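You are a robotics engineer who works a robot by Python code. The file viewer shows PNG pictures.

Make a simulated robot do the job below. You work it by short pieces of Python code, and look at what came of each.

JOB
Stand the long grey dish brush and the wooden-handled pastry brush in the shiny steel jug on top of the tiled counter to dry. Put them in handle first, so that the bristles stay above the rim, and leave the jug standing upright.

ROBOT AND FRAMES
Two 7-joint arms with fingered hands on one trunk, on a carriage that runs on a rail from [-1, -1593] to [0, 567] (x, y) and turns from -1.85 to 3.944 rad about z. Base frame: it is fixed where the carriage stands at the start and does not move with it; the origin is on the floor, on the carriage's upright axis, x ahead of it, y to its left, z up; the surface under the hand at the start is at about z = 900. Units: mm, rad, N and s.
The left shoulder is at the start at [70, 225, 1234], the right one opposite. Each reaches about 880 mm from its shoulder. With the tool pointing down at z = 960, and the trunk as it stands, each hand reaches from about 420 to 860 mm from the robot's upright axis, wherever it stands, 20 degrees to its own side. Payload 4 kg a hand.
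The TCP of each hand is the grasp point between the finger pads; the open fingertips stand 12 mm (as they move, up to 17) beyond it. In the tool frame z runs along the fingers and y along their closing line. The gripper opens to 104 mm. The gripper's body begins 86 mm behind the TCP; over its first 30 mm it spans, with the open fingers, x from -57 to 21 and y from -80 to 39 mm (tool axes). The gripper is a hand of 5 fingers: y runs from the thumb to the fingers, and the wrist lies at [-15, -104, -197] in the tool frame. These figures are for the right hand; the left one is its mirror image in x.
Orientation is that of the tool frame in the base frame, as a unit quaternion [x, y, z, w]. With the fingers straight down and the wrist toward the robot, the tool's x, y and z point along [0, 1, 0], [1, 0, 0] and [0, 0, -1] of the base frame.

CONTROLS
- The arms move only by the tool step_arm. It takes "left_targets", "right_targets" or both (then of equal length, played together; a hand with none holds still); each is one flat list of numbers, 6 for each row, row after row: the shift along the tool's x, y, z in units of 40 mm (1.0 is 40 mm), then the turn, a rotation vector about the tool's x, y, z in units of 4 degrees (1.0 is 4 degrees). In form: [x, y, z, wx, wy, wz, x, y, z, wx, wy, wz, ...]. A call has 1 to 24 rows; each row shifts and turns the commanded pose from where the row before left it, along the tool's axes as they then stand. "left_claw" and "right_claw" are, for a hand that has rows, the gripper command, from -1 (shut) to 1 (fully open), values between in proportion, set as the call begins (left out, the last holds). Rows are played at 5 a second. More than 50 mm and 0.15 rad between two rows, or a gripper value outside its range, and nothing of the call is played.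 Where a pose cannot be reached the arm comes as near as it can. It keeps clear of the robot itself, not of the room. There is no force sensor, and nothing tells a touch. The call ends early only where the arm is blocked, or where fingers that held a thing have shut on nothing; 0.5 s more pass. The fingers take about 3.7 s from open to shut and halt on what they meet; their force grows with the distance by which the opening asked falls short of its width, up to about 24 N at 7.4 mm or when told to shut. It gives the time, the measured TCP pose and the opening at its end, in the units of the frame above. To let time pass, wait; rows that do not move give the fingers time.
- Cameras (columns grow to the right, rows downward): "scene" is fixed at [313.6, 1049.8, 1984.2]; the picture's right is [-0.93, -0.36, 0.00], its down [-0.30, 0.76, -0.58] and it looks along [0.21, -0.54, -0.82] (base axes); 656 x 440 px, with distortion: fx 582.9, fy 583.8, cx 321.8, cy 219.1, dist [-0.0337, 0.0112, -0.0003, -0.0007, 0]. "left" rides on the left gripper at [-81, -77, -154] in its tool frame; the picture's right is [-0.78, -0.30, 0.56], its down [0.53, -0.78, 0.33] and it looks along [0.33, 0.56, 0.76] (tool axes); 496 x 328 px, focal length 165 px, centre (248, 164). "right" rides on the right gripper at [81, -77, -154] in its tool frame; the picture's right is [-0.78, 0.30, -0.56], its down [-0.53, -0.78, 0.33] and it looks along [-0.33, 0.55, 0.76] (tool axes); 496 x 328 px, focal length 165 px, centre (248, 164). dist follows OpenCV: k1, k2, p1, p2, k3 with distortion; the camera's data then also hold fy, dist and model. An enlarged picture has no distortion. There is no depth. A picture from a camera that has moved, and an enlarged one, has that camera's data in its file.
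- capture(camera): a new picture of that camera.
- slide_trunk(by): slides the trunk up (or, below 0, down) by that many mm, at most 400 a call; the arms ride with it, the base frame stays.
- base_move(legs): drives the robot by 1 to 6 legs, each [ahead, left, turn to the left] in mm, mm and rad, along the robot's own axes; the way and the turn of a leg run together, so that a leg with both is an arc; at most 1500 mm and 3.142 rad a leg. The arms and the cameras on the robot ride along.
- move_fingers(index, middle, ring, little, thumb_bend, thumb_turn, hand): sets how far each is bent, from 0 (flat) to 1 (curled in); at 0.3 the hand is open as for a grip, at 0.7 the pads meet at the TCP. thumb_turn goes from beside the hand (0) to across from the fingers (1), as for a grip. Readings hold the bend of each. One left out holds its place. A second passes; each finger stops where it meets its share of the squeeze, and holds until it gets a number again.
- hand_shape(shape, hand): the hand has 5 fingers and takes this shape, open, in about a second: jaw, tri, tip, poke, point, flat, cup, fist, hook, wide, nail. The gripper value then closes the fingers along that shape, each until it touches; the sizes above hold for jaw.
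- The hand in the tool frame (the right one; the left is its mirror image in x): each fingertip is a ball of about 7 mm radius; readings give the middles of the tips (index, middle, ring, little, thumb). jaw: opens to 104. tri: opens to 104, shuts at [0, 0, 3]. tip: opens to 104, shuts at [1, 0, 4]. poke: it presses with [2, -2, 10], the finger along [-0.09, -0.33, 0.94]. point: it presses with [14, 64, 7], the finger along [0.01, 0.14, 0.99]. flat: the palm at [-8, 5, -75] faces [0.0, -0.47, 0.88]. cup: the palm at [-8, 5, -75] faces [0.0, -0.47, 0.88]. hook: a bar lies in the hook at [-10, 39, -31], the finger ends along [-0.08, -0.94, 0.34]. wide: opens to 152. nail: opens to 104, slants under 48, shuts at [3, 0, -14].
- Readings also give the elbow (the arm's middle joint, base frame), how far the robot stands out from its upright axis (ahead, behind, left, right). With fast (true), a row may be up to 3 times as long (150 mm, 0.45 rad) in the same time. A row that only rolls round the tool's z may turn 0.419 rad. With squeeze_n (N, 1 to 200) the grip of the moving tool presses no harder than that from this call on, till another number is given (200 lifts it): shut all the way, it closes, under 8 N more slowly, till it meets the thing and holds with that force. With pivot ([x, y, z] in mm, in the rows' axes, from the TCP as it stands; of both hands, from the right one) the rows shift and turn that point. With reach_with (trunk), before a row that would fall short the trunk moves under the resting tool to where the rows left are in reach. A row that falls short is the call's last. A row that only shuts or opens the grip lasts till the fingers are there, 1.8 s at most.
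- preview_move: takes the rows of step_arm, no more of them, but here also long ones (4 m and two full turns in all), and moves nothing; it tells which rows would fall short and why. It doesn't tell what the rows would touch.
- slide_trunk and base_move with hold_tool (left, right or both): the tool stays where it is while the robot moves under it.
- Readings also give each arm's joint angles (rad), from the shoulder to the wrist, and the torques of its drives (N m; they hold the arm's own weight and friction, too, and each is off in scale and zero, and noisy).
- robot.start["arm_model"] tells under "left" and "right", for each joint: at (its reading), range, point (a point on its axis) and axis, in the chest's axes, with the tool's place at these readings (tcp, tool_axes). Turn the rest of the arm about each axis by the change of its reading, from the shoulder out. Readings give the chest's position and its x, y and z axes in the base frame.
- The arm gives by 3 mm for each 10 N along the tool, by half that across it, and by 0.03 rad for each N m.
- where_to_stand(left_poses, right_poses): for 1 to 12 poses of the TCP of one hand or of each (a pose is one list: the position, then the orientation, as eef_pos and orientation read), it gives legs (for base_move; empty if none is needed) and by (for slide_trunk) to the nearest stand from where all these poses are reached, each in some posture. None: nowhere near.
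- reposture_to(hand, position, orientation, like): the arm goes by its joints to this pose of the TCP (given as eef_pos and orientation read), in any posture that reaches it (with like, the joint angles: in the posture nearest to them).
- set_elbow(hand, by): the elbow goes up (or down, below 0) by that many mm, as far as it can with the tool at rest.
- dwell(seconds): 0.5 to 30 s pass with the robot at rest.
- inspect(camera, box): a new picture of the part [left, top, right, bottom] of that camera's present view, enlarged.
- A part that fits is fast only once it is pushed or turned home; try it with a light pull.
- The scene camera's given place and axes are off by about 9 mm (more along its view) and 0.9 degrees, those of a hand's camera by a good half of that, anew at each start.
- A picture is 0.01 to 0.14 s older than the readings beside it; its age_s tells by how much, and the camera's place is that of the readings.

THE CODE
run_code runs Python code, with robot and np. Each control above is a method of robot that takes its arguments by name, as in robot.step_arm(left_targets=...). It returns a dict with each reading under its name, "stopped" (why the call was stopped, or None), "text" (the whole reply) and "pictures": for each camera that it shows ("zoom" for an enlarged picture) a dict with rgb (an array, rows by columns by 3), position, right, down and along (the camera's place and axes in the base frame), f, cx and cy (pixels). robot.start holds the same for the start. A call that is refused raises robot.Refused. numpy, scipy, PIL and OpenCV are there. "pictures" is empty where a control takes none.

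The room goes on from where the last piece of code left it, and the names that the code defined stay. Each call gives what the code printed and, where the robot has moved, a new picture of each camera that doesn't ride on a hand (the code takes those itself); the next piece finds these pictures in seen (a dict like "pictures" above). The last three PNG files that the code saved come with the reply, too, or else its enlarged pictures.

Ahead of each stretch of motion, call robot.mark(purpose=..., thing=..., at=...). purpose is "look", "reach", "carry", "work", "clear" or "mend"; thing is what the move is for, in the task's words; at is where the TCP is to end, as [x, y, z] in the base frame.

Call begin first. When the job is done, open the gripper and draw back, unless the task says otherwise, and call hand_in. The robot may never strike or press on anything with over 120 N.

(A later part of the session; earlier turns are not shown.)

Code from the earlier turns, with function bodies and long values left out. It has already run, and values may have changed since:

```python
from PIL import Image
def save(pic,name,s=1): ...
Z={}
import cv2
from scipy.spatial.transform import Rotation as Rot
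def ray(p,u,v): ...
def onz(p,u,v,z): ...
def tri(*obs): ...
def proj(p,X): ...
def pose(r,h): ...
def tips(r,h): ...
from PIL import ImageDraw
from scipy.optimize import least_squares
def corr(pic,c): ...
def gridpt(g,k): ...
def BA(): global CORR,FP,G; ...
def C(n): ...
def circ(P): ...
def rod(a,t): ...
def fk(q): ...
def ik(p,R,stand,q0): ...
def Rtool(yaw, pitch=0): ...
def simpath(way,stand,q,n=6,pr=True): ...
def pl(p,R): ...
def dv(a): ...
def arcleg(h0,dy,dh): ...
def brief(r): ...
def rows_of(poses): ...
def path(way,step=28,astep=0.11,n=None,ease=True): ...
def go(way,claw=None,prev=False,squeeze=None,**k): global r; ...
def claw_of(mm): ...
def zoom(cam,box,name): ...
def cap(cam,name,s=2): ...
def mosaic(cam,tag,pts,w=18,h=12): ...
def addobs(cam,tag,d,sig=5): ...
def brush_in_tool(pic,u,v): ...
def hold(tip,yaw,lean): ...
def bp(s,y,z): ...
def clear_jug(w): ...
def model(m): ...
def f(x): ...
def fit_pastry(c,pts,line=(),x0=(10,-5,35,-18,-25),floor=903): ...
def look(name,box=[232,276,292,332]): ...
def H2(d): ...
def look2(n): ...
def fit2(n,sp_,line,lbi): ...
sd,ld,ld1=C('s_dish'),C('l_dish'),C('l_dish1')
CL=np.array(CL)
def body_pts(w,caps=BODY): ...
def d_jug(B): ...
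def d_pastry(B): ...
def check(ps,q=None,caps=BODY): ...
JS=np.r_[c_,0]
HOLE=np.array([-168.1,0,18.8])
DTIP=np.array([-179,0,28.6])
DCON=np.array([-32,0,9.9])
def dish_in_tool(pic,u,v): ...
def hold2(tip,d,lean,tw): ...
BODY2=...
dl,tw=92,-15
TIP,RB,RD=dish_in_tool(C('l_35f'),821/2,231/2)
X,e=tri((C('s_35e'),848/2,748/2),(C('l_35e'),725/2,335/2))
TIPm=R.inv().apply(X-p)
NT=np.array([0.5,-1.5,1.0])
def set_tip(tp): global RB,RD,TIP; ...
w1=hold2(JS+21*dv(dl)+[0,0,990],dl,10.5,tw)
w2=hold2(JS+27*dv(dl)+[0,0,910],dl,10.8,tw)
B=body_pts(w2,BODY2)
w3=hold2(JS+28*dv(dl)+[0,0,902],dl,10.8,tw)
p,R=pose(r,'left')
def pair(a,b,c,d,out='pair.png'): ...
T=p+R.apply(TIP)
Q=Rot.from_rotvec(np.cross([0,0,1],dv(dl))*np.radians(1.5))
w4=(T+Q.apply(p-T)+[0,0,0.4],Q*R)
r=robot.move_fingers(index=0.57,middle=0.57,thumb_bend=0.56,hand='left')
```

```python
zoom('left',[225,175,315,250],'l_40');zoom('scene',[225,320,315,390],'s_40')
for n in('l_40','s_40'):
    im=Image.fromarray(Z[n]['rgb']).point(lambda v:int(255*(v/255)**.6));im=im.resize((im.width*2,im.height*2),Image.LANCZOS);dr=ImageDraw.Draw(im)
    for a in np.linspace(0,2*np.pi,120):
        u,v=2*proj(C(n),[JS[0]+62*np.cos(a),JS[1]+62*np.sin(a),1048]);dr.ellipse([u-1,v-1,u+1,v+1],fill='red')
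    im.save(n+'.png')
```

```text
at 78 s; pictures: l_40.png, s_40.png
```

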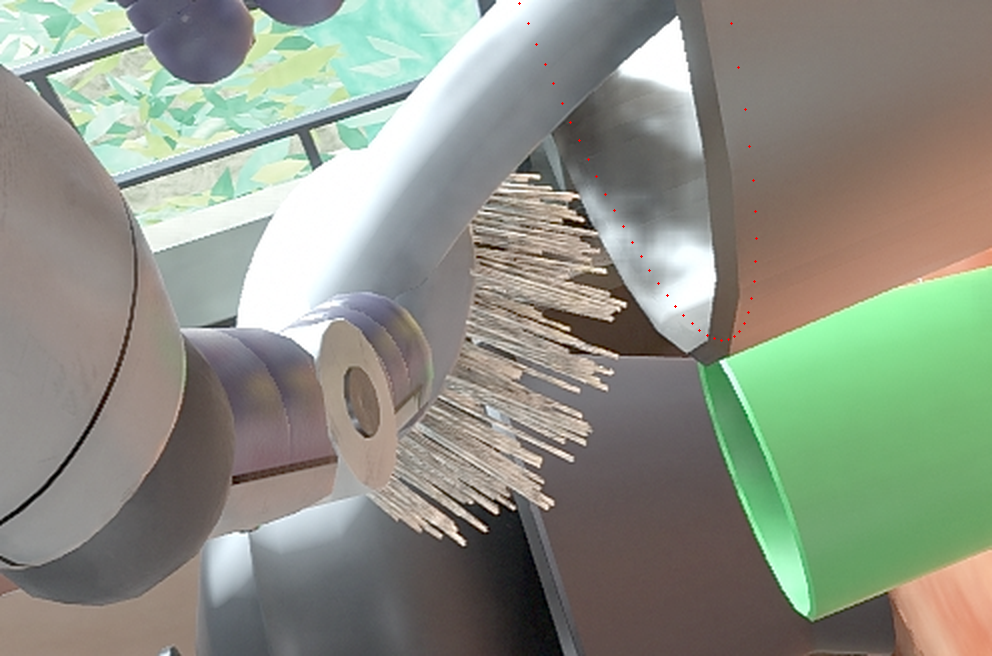

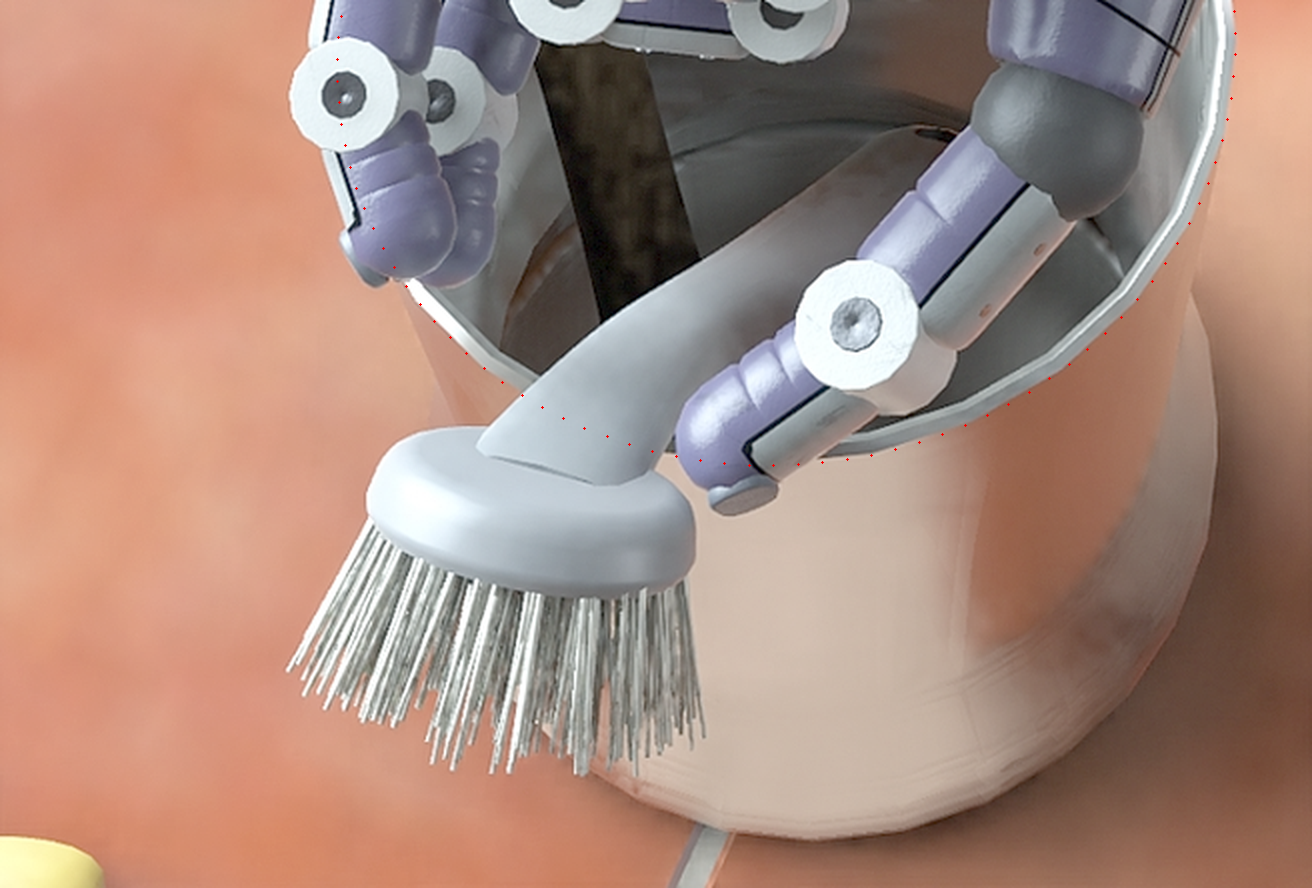

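```python
R0d=Rtool(48,0);N0=np.array([429.8,456.7,931.6])
def toD(X):return R0d.inv().apply(np.array(X)-N0)
cA=toD(tri((sd,113,267),(ld,62,105))[0]);cB=toD(tri((sd,130,297),(ld,58,131))[0]);hd=toD([459.1,489.5,929.8]);print(cA,cB,hd)
sn=C('s_neck')
ring=np.array([toD(onz(sn,u,v,900.5)) for u,v in[(80,300),(82,325),(97,372),(128,405),(160,422),(198,431),(230,423),(272,417),(305,380),(320,345)]]);print('bristle ring',circ(ring))
bc,br,_=circ(ring)
def fit_dish(obs,x0):
    def P(x,m):return JS+[0,0,1048]+x[:3]+(Rtool(x[3],x[4])*Rot.from_rotvec([np.radians(x[5]),0,0])).apply(m)
    def f(x):return np.ravel([(proj(C(n),P(x,m))-np.array(uv)/2)/s for n,m,uv,s in obs])
    o=least_squares(f,x0);x=o.x;print(x,o.fun)
    a=np.linspace(0,6.28,40);ringp=P(x,np.c_[bc[0]+br*np.cos(a),bc[1]+br*np.sin(a),np.full(40,31.)])
    print('tip',P(x,DTIP)-JS,'neck',P(x,[0,0,0])-JS,'head',P(x,hd)-JS,'bristle mid',P(x,[bc[0],bc[1],20])-JS,'lowest bristle',ringp[ringp[:,2].argmin()]-JS)
    return x,P,ringp
x,P,ringp=fit_dish([('s_40',HOLE,(933,133),2),('s_40',cA,(478,452),3),('s_40',cB,(615,484),5),('s_40',hd+[0,0,4],(531,512),3),('l_40',hd+[0,0,4],(357,300),3),('s_40',[bc[0],bc[1],31],(497,705),8)],[0,55,5,92,45,0])
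for n in('l_40','s_40'):
    im=Image.open(n+'.png');dr=ImageDraw.Draw(im)
    for X in list(ringp)+list(P(x,toD(CL))):
        u,v=2*proj(C(n),X);dr.ellipse([u-2,v-2,u+2,v+2],fill='blue')
    im.save(n+'.png')
print('thumb',tips(r,'left')[4]-JS)
```

```text
[44.2  7.4 -2.6] [43.4 -8.4 -1.2] [44.  -0.2  1.8]
bristle ring (array([45.1,  0.9]), np.float64(26.185635455510784), np.float64(0.5206930931650607))
[-1.5 53.5  5.3 93.8 46.2  6.6] [-0.  -0.   0.9 -0.5 -1.3 -0.4  0.4  1.7 -0.9 -1.   0.4  0.3]
tip [  2.  -49.9 904.5] neck [  -1.5   53.5 1053.3] head [  -4.    85.1 1083.8] bristle mid [  -5.9   98.9 1072. ] lowest bristle [  -4.4   89.  1045.4]
thumb [ -27.1   68.2 1081.4]
at 78 s; pictures: l_40.png, s_40.png
```

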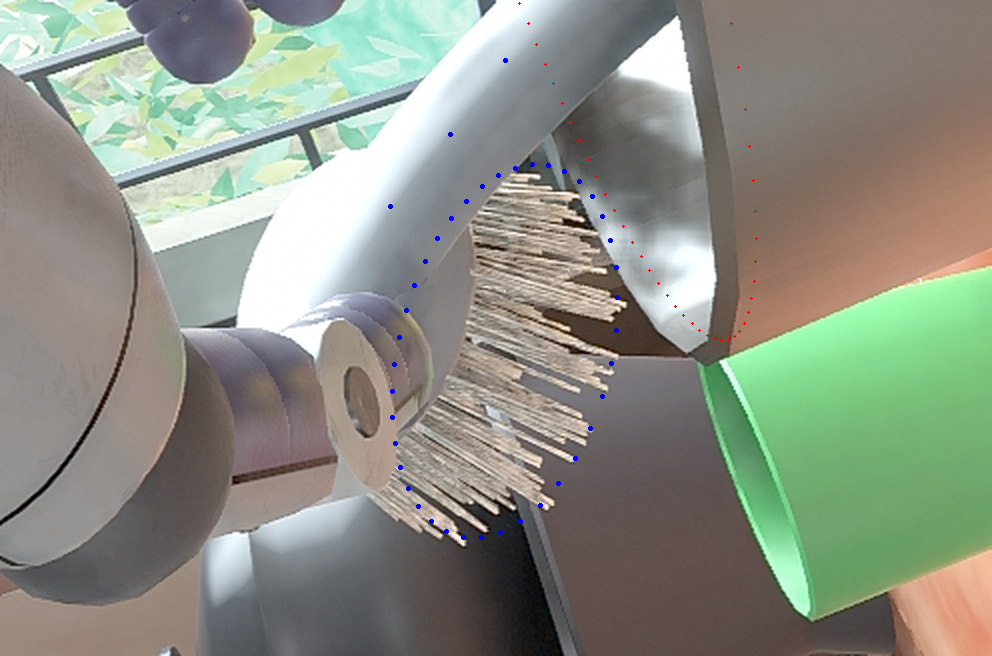

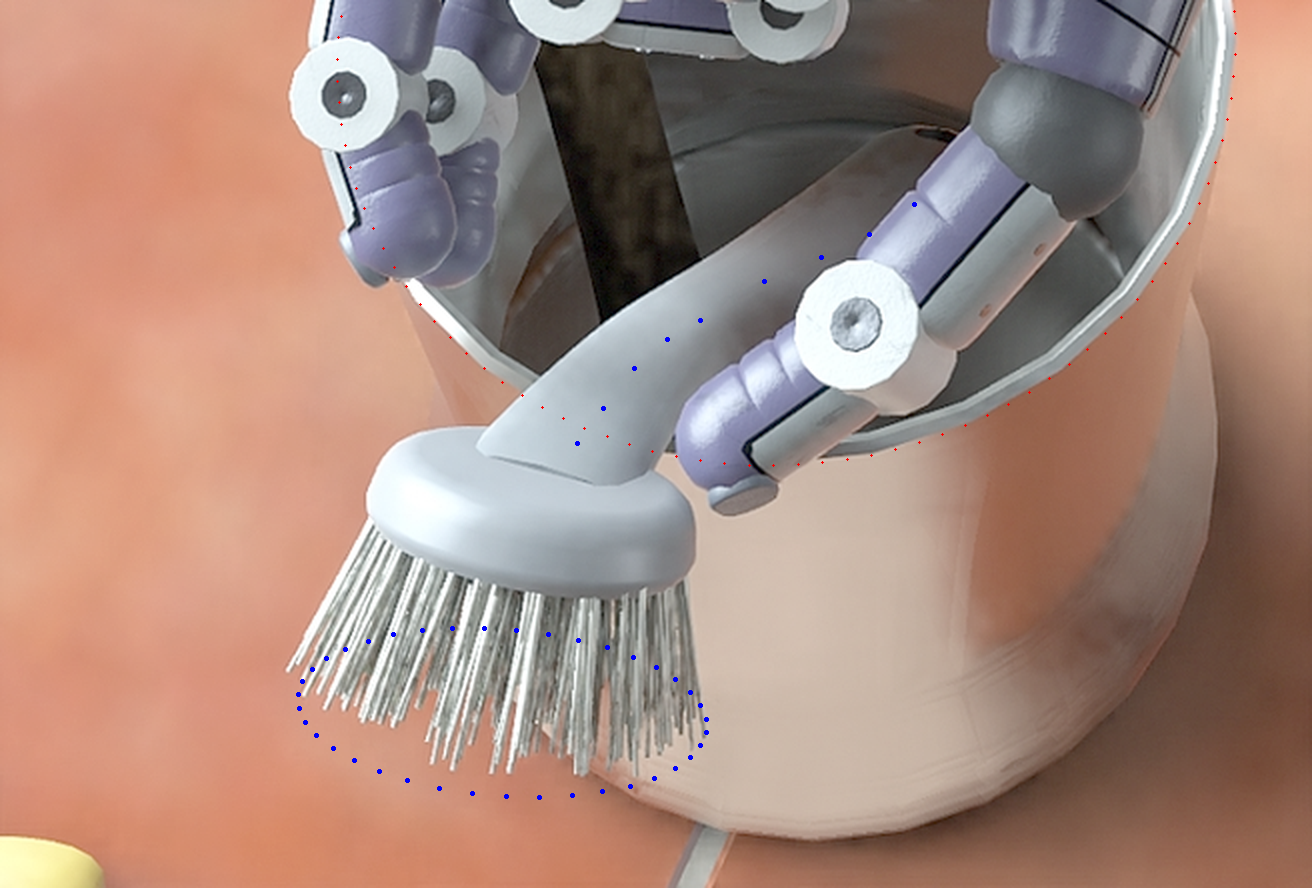

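```python
p,R=pose(r,'left')
wA=(p+[-7,-18,45],R);wB=(p+[-25,-45,85],R);wC=(np.array([440,560,1200.]),Rtool(66,40))
DB=np.vstack([np.c_[P(x,toD(CL[:5])),np.full(5,9)],np.r_[P(x,hd),21]])
for w in path([(p,R),wA],step=14)+path([wA,wB,wC],step=24):
    B=body_pts(w,BODY2);print(w[0].round(),d_jug(B).min().round(),d_pastry(B).min().round(),(np.linalg.norm(B[:,None,:3]-DB[None,:,:3],axis=2)-B[:,None,3]-DB[None,:,3]).min().round())
go([wA,wB,wC],prev=True)
robot.mark(purpose='clear',thing='long grey dish brush',at=[440,560,1200])
go([wA,wB],step=18)
go([wC],claw=1,step=16)
zoom('scene',[195,270,370,396],'s_41');cap('left','l_41f',2)
```

```text
[ 522.  705. 1081.] 16.0 18.0 3.0
[ 522.  702. 1087.] 22.0 18.0 5.0
[ 520.  698. 1099.] 34.0 19.0 11.0
[ 518.  693. 1110.] 45.0 21.0 19.0
[ 516.  689. 1121.] 56.0 26.0 28.0
[ 516.  687. 1126.] 61.0 29.0 33.0
[ 516.  687. 1126.] 61.0 29.0 33.0
[ 512.  681. 1137.] 72.0 38.0 43.0
[ 504.  671. 1155.] 90.0 54.0 62.0
[ 496.  658. 1168.] 103.0 65.0 80.0
[ 487.  643. 1177.] 112.0 75.0 97.0
[ 478.  627. 1185.] 120.0 85.0 116.0
[ 468.  610. 1192.] 126.0 97.0 137.0
[ 457.  591. 1197.] 132.0 113.0 157.0
[ 445.  570. 1200.] 141.0 131.0 177.0
[ 440.  560. 1200.] 146.0 138.0 186.0
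rows 10 max 26.3 0.15
every row is in reach
left fingertips at the last pose, as now bent (base frame): [[461.0, 548.0, 1193.0], [467.0, 560.0, 1203.0], [426.0, 541.0, 1265.0], [427.0, 547.0, 1277.0], [417.0, 574.0, 1199.0]]
rows 7 max 17.1 0.0
t 79.4 stopped None L [ 496.3  658.4 1165. ] x [0.041, 0.417, 0.908] z [0.22, 0.883, -0.415] gap 36.8 
  tips [[-6.0, 25.0, 3.7], [11.0, 24.8, 4.1], [25.1, -4.0, -64.6], [36.7, -6.1, -70.8], [3.0, -26.4, 2.7]] [0.56, 0.57, 1.0, 1.0, 0.57, 1.0] 
  q [1.977, 0.534, -1.92, 2.224, 0.707, -1.977, 0.817] tau [15.26, -1.4, 6.68, -2.11, -1.0, -0.51, -0.01] elbow [313.3, 818.9, 1350.5] 
  base [-3.3, 399.7, 0.104] [0.6, 401.2, 1237.0] R [519.2, 41.3, 1096.9]
rows 9 max 14.8 0.062
t 81.7 stopped None L [ 441.4  559.4 1201.5] x [0.307, 0.702, 0.643] z [0.26, 0.587, -0.766] gap 98.3 
  tips [[-8.5, 58.6, 3.1], [8.3, 59.3, 4.5], [24.9, -6.8, -55.7], [35.3, -9.3, -61.6], [-0.4, -60.0, 2.5]] [0.31, 0.3, 0.95, 0.96, 0.33, 0.97] 
  q [2.173, 0.538, -1.676, 2.276, 1.232, -1.688, 0.923] tau [13.36, -1.47, 6.15, -3.69, -0.91, -0.36, -0.01] elbow [277.9, 813.7, 1407.0] 
  base [-3.3, 399.7, 0.104] [-0.3, 401.1, 1234.7] R [519.4, 41.0, 1096.8]
at 82 s; pictures: scene, s_41.png, l_41f.png
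```

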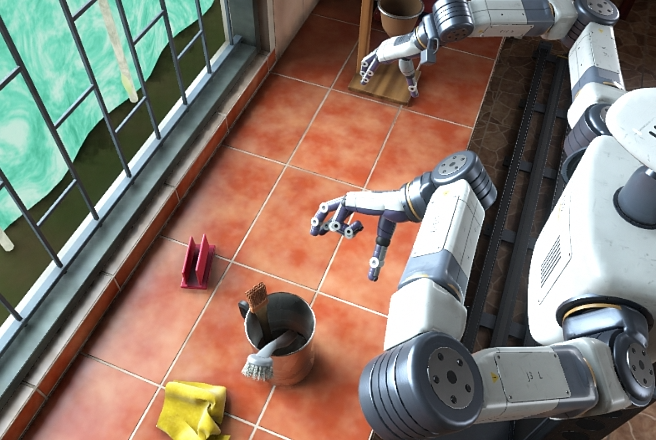

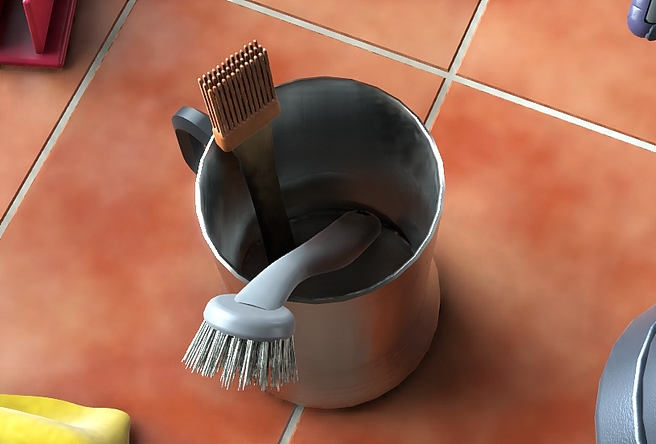

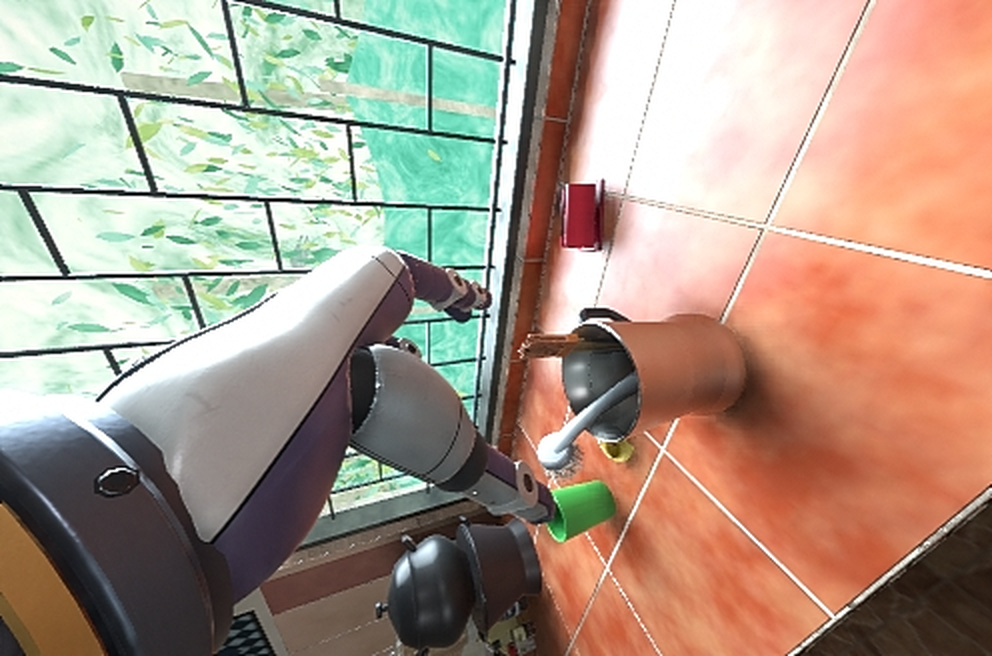

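```python
zoom('scene',[215,275,345,392],'s_42');zoom('scene',[232,276,292,332],'s_42z')
r=robot.dwell(seconds=5)
zoom('scene',[215,275,345,392],'s_43');zoom('scene',[232,276,292,332],'s_43z');zoom('left',[250,145,385,245],'l_43')
def shift(a,b,box):
    l,t_,rr,bb=box;A=cv2.cvtColor(Z[a]['rgb'],cv2.COLOR_RGB2GRAY);B=cv2.cvtColor(Z[b]['rgb'],cv2.COLOR_RGB2GRAY)
    m=cv2.matchTemplate(B,A[t_:bb,l:rr],cv2.TM_CCOEFF_NORMED);_,v,_,loc=cv2.minMaxLoc(m);return loc[0]-l,loc[1]-t_,round(v,2)
print('pastry since release',shift('s_25','s_43z',(190,40,365,190)),'last 5 s',shift('s_42z','s_43z',(190,40,365,190)))
print('dish last 5 s',shift('s_42','s_43',(170,290,320,410)),'jug',shift('s_31','s_43',(380,60,480,300)))
zoom('scene',[170,225,230,295],'s_rack2');print('rack',shift('s_rack','s_rack2',(200,50,430,410)))
pair('s_42','s_43','s_43z','l_43')
```

```text
pastry since release (0, -1, 0.99) last 5 s (0, 0, 1.0)
dish last 5 s (0, 0, 1.0) jug (0, 0, 0.97)
rack (0, 0, 0.99)
at 87 s; pictures: scene, s_42z.png, s_rack2.png, pair.png
```

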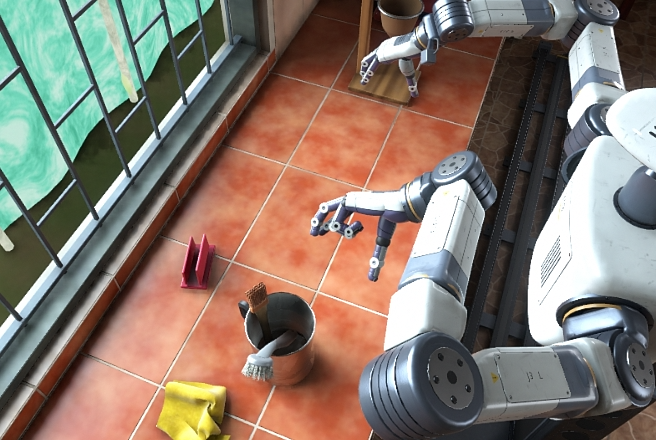

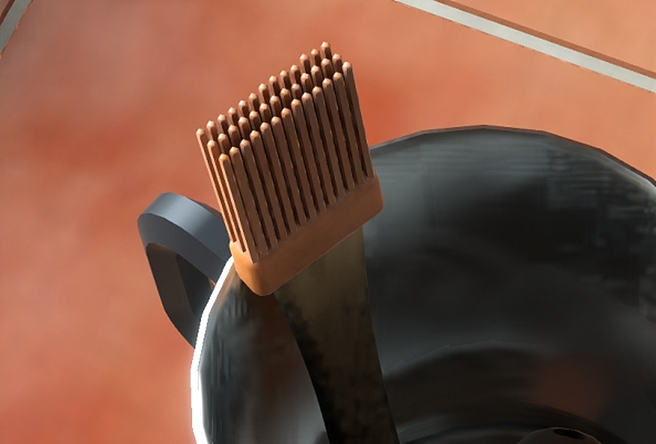

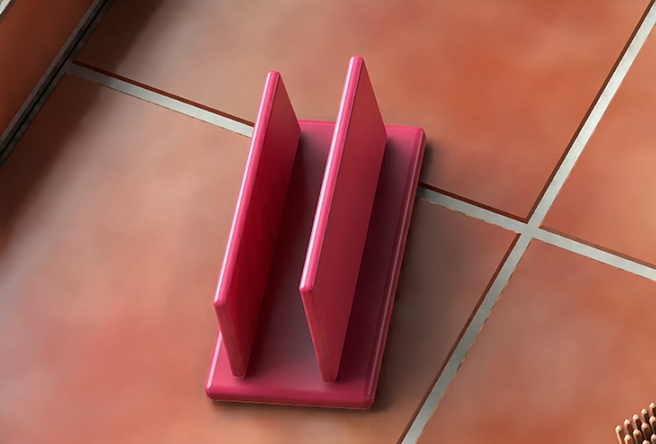

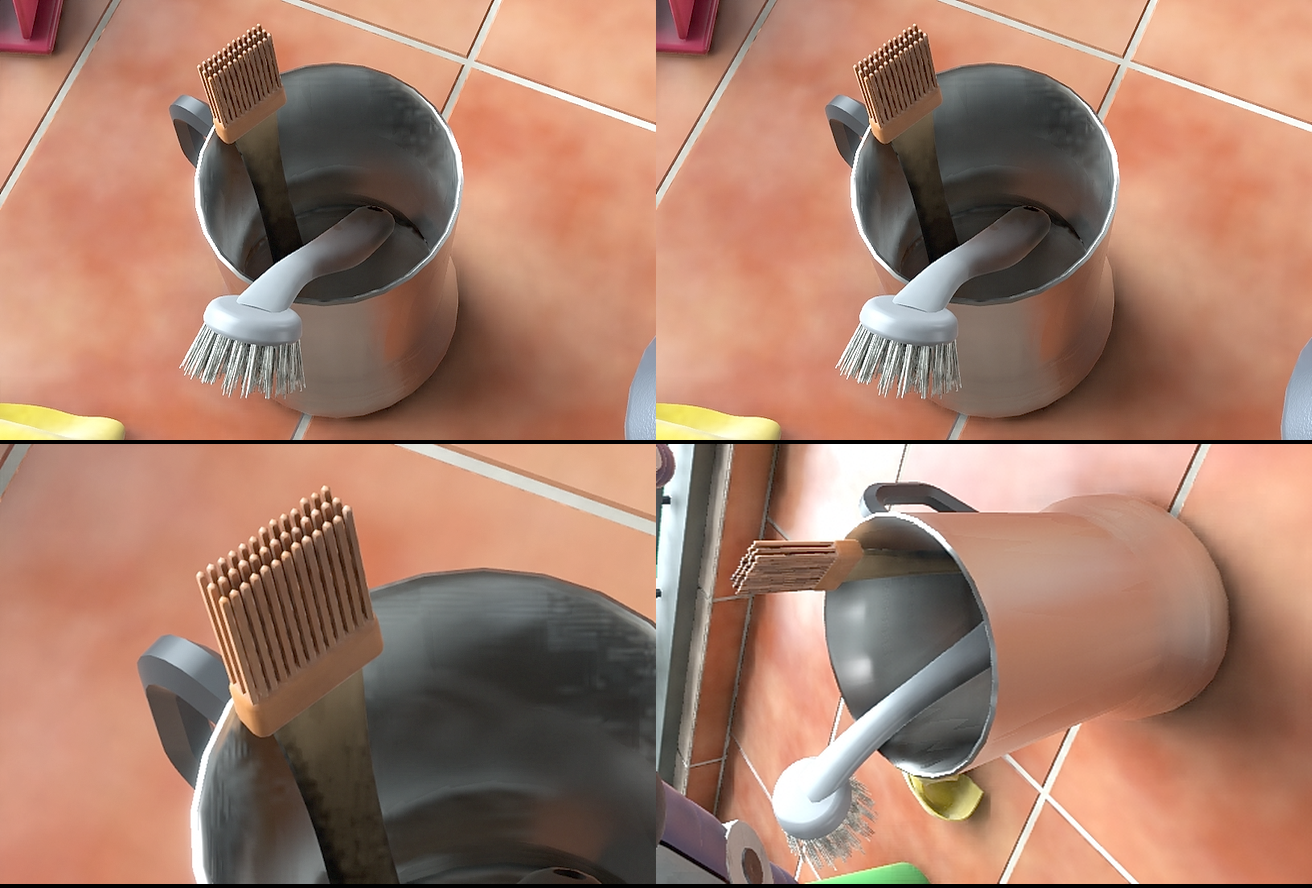

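Request:
hand_in()

```text
Handed in.
```

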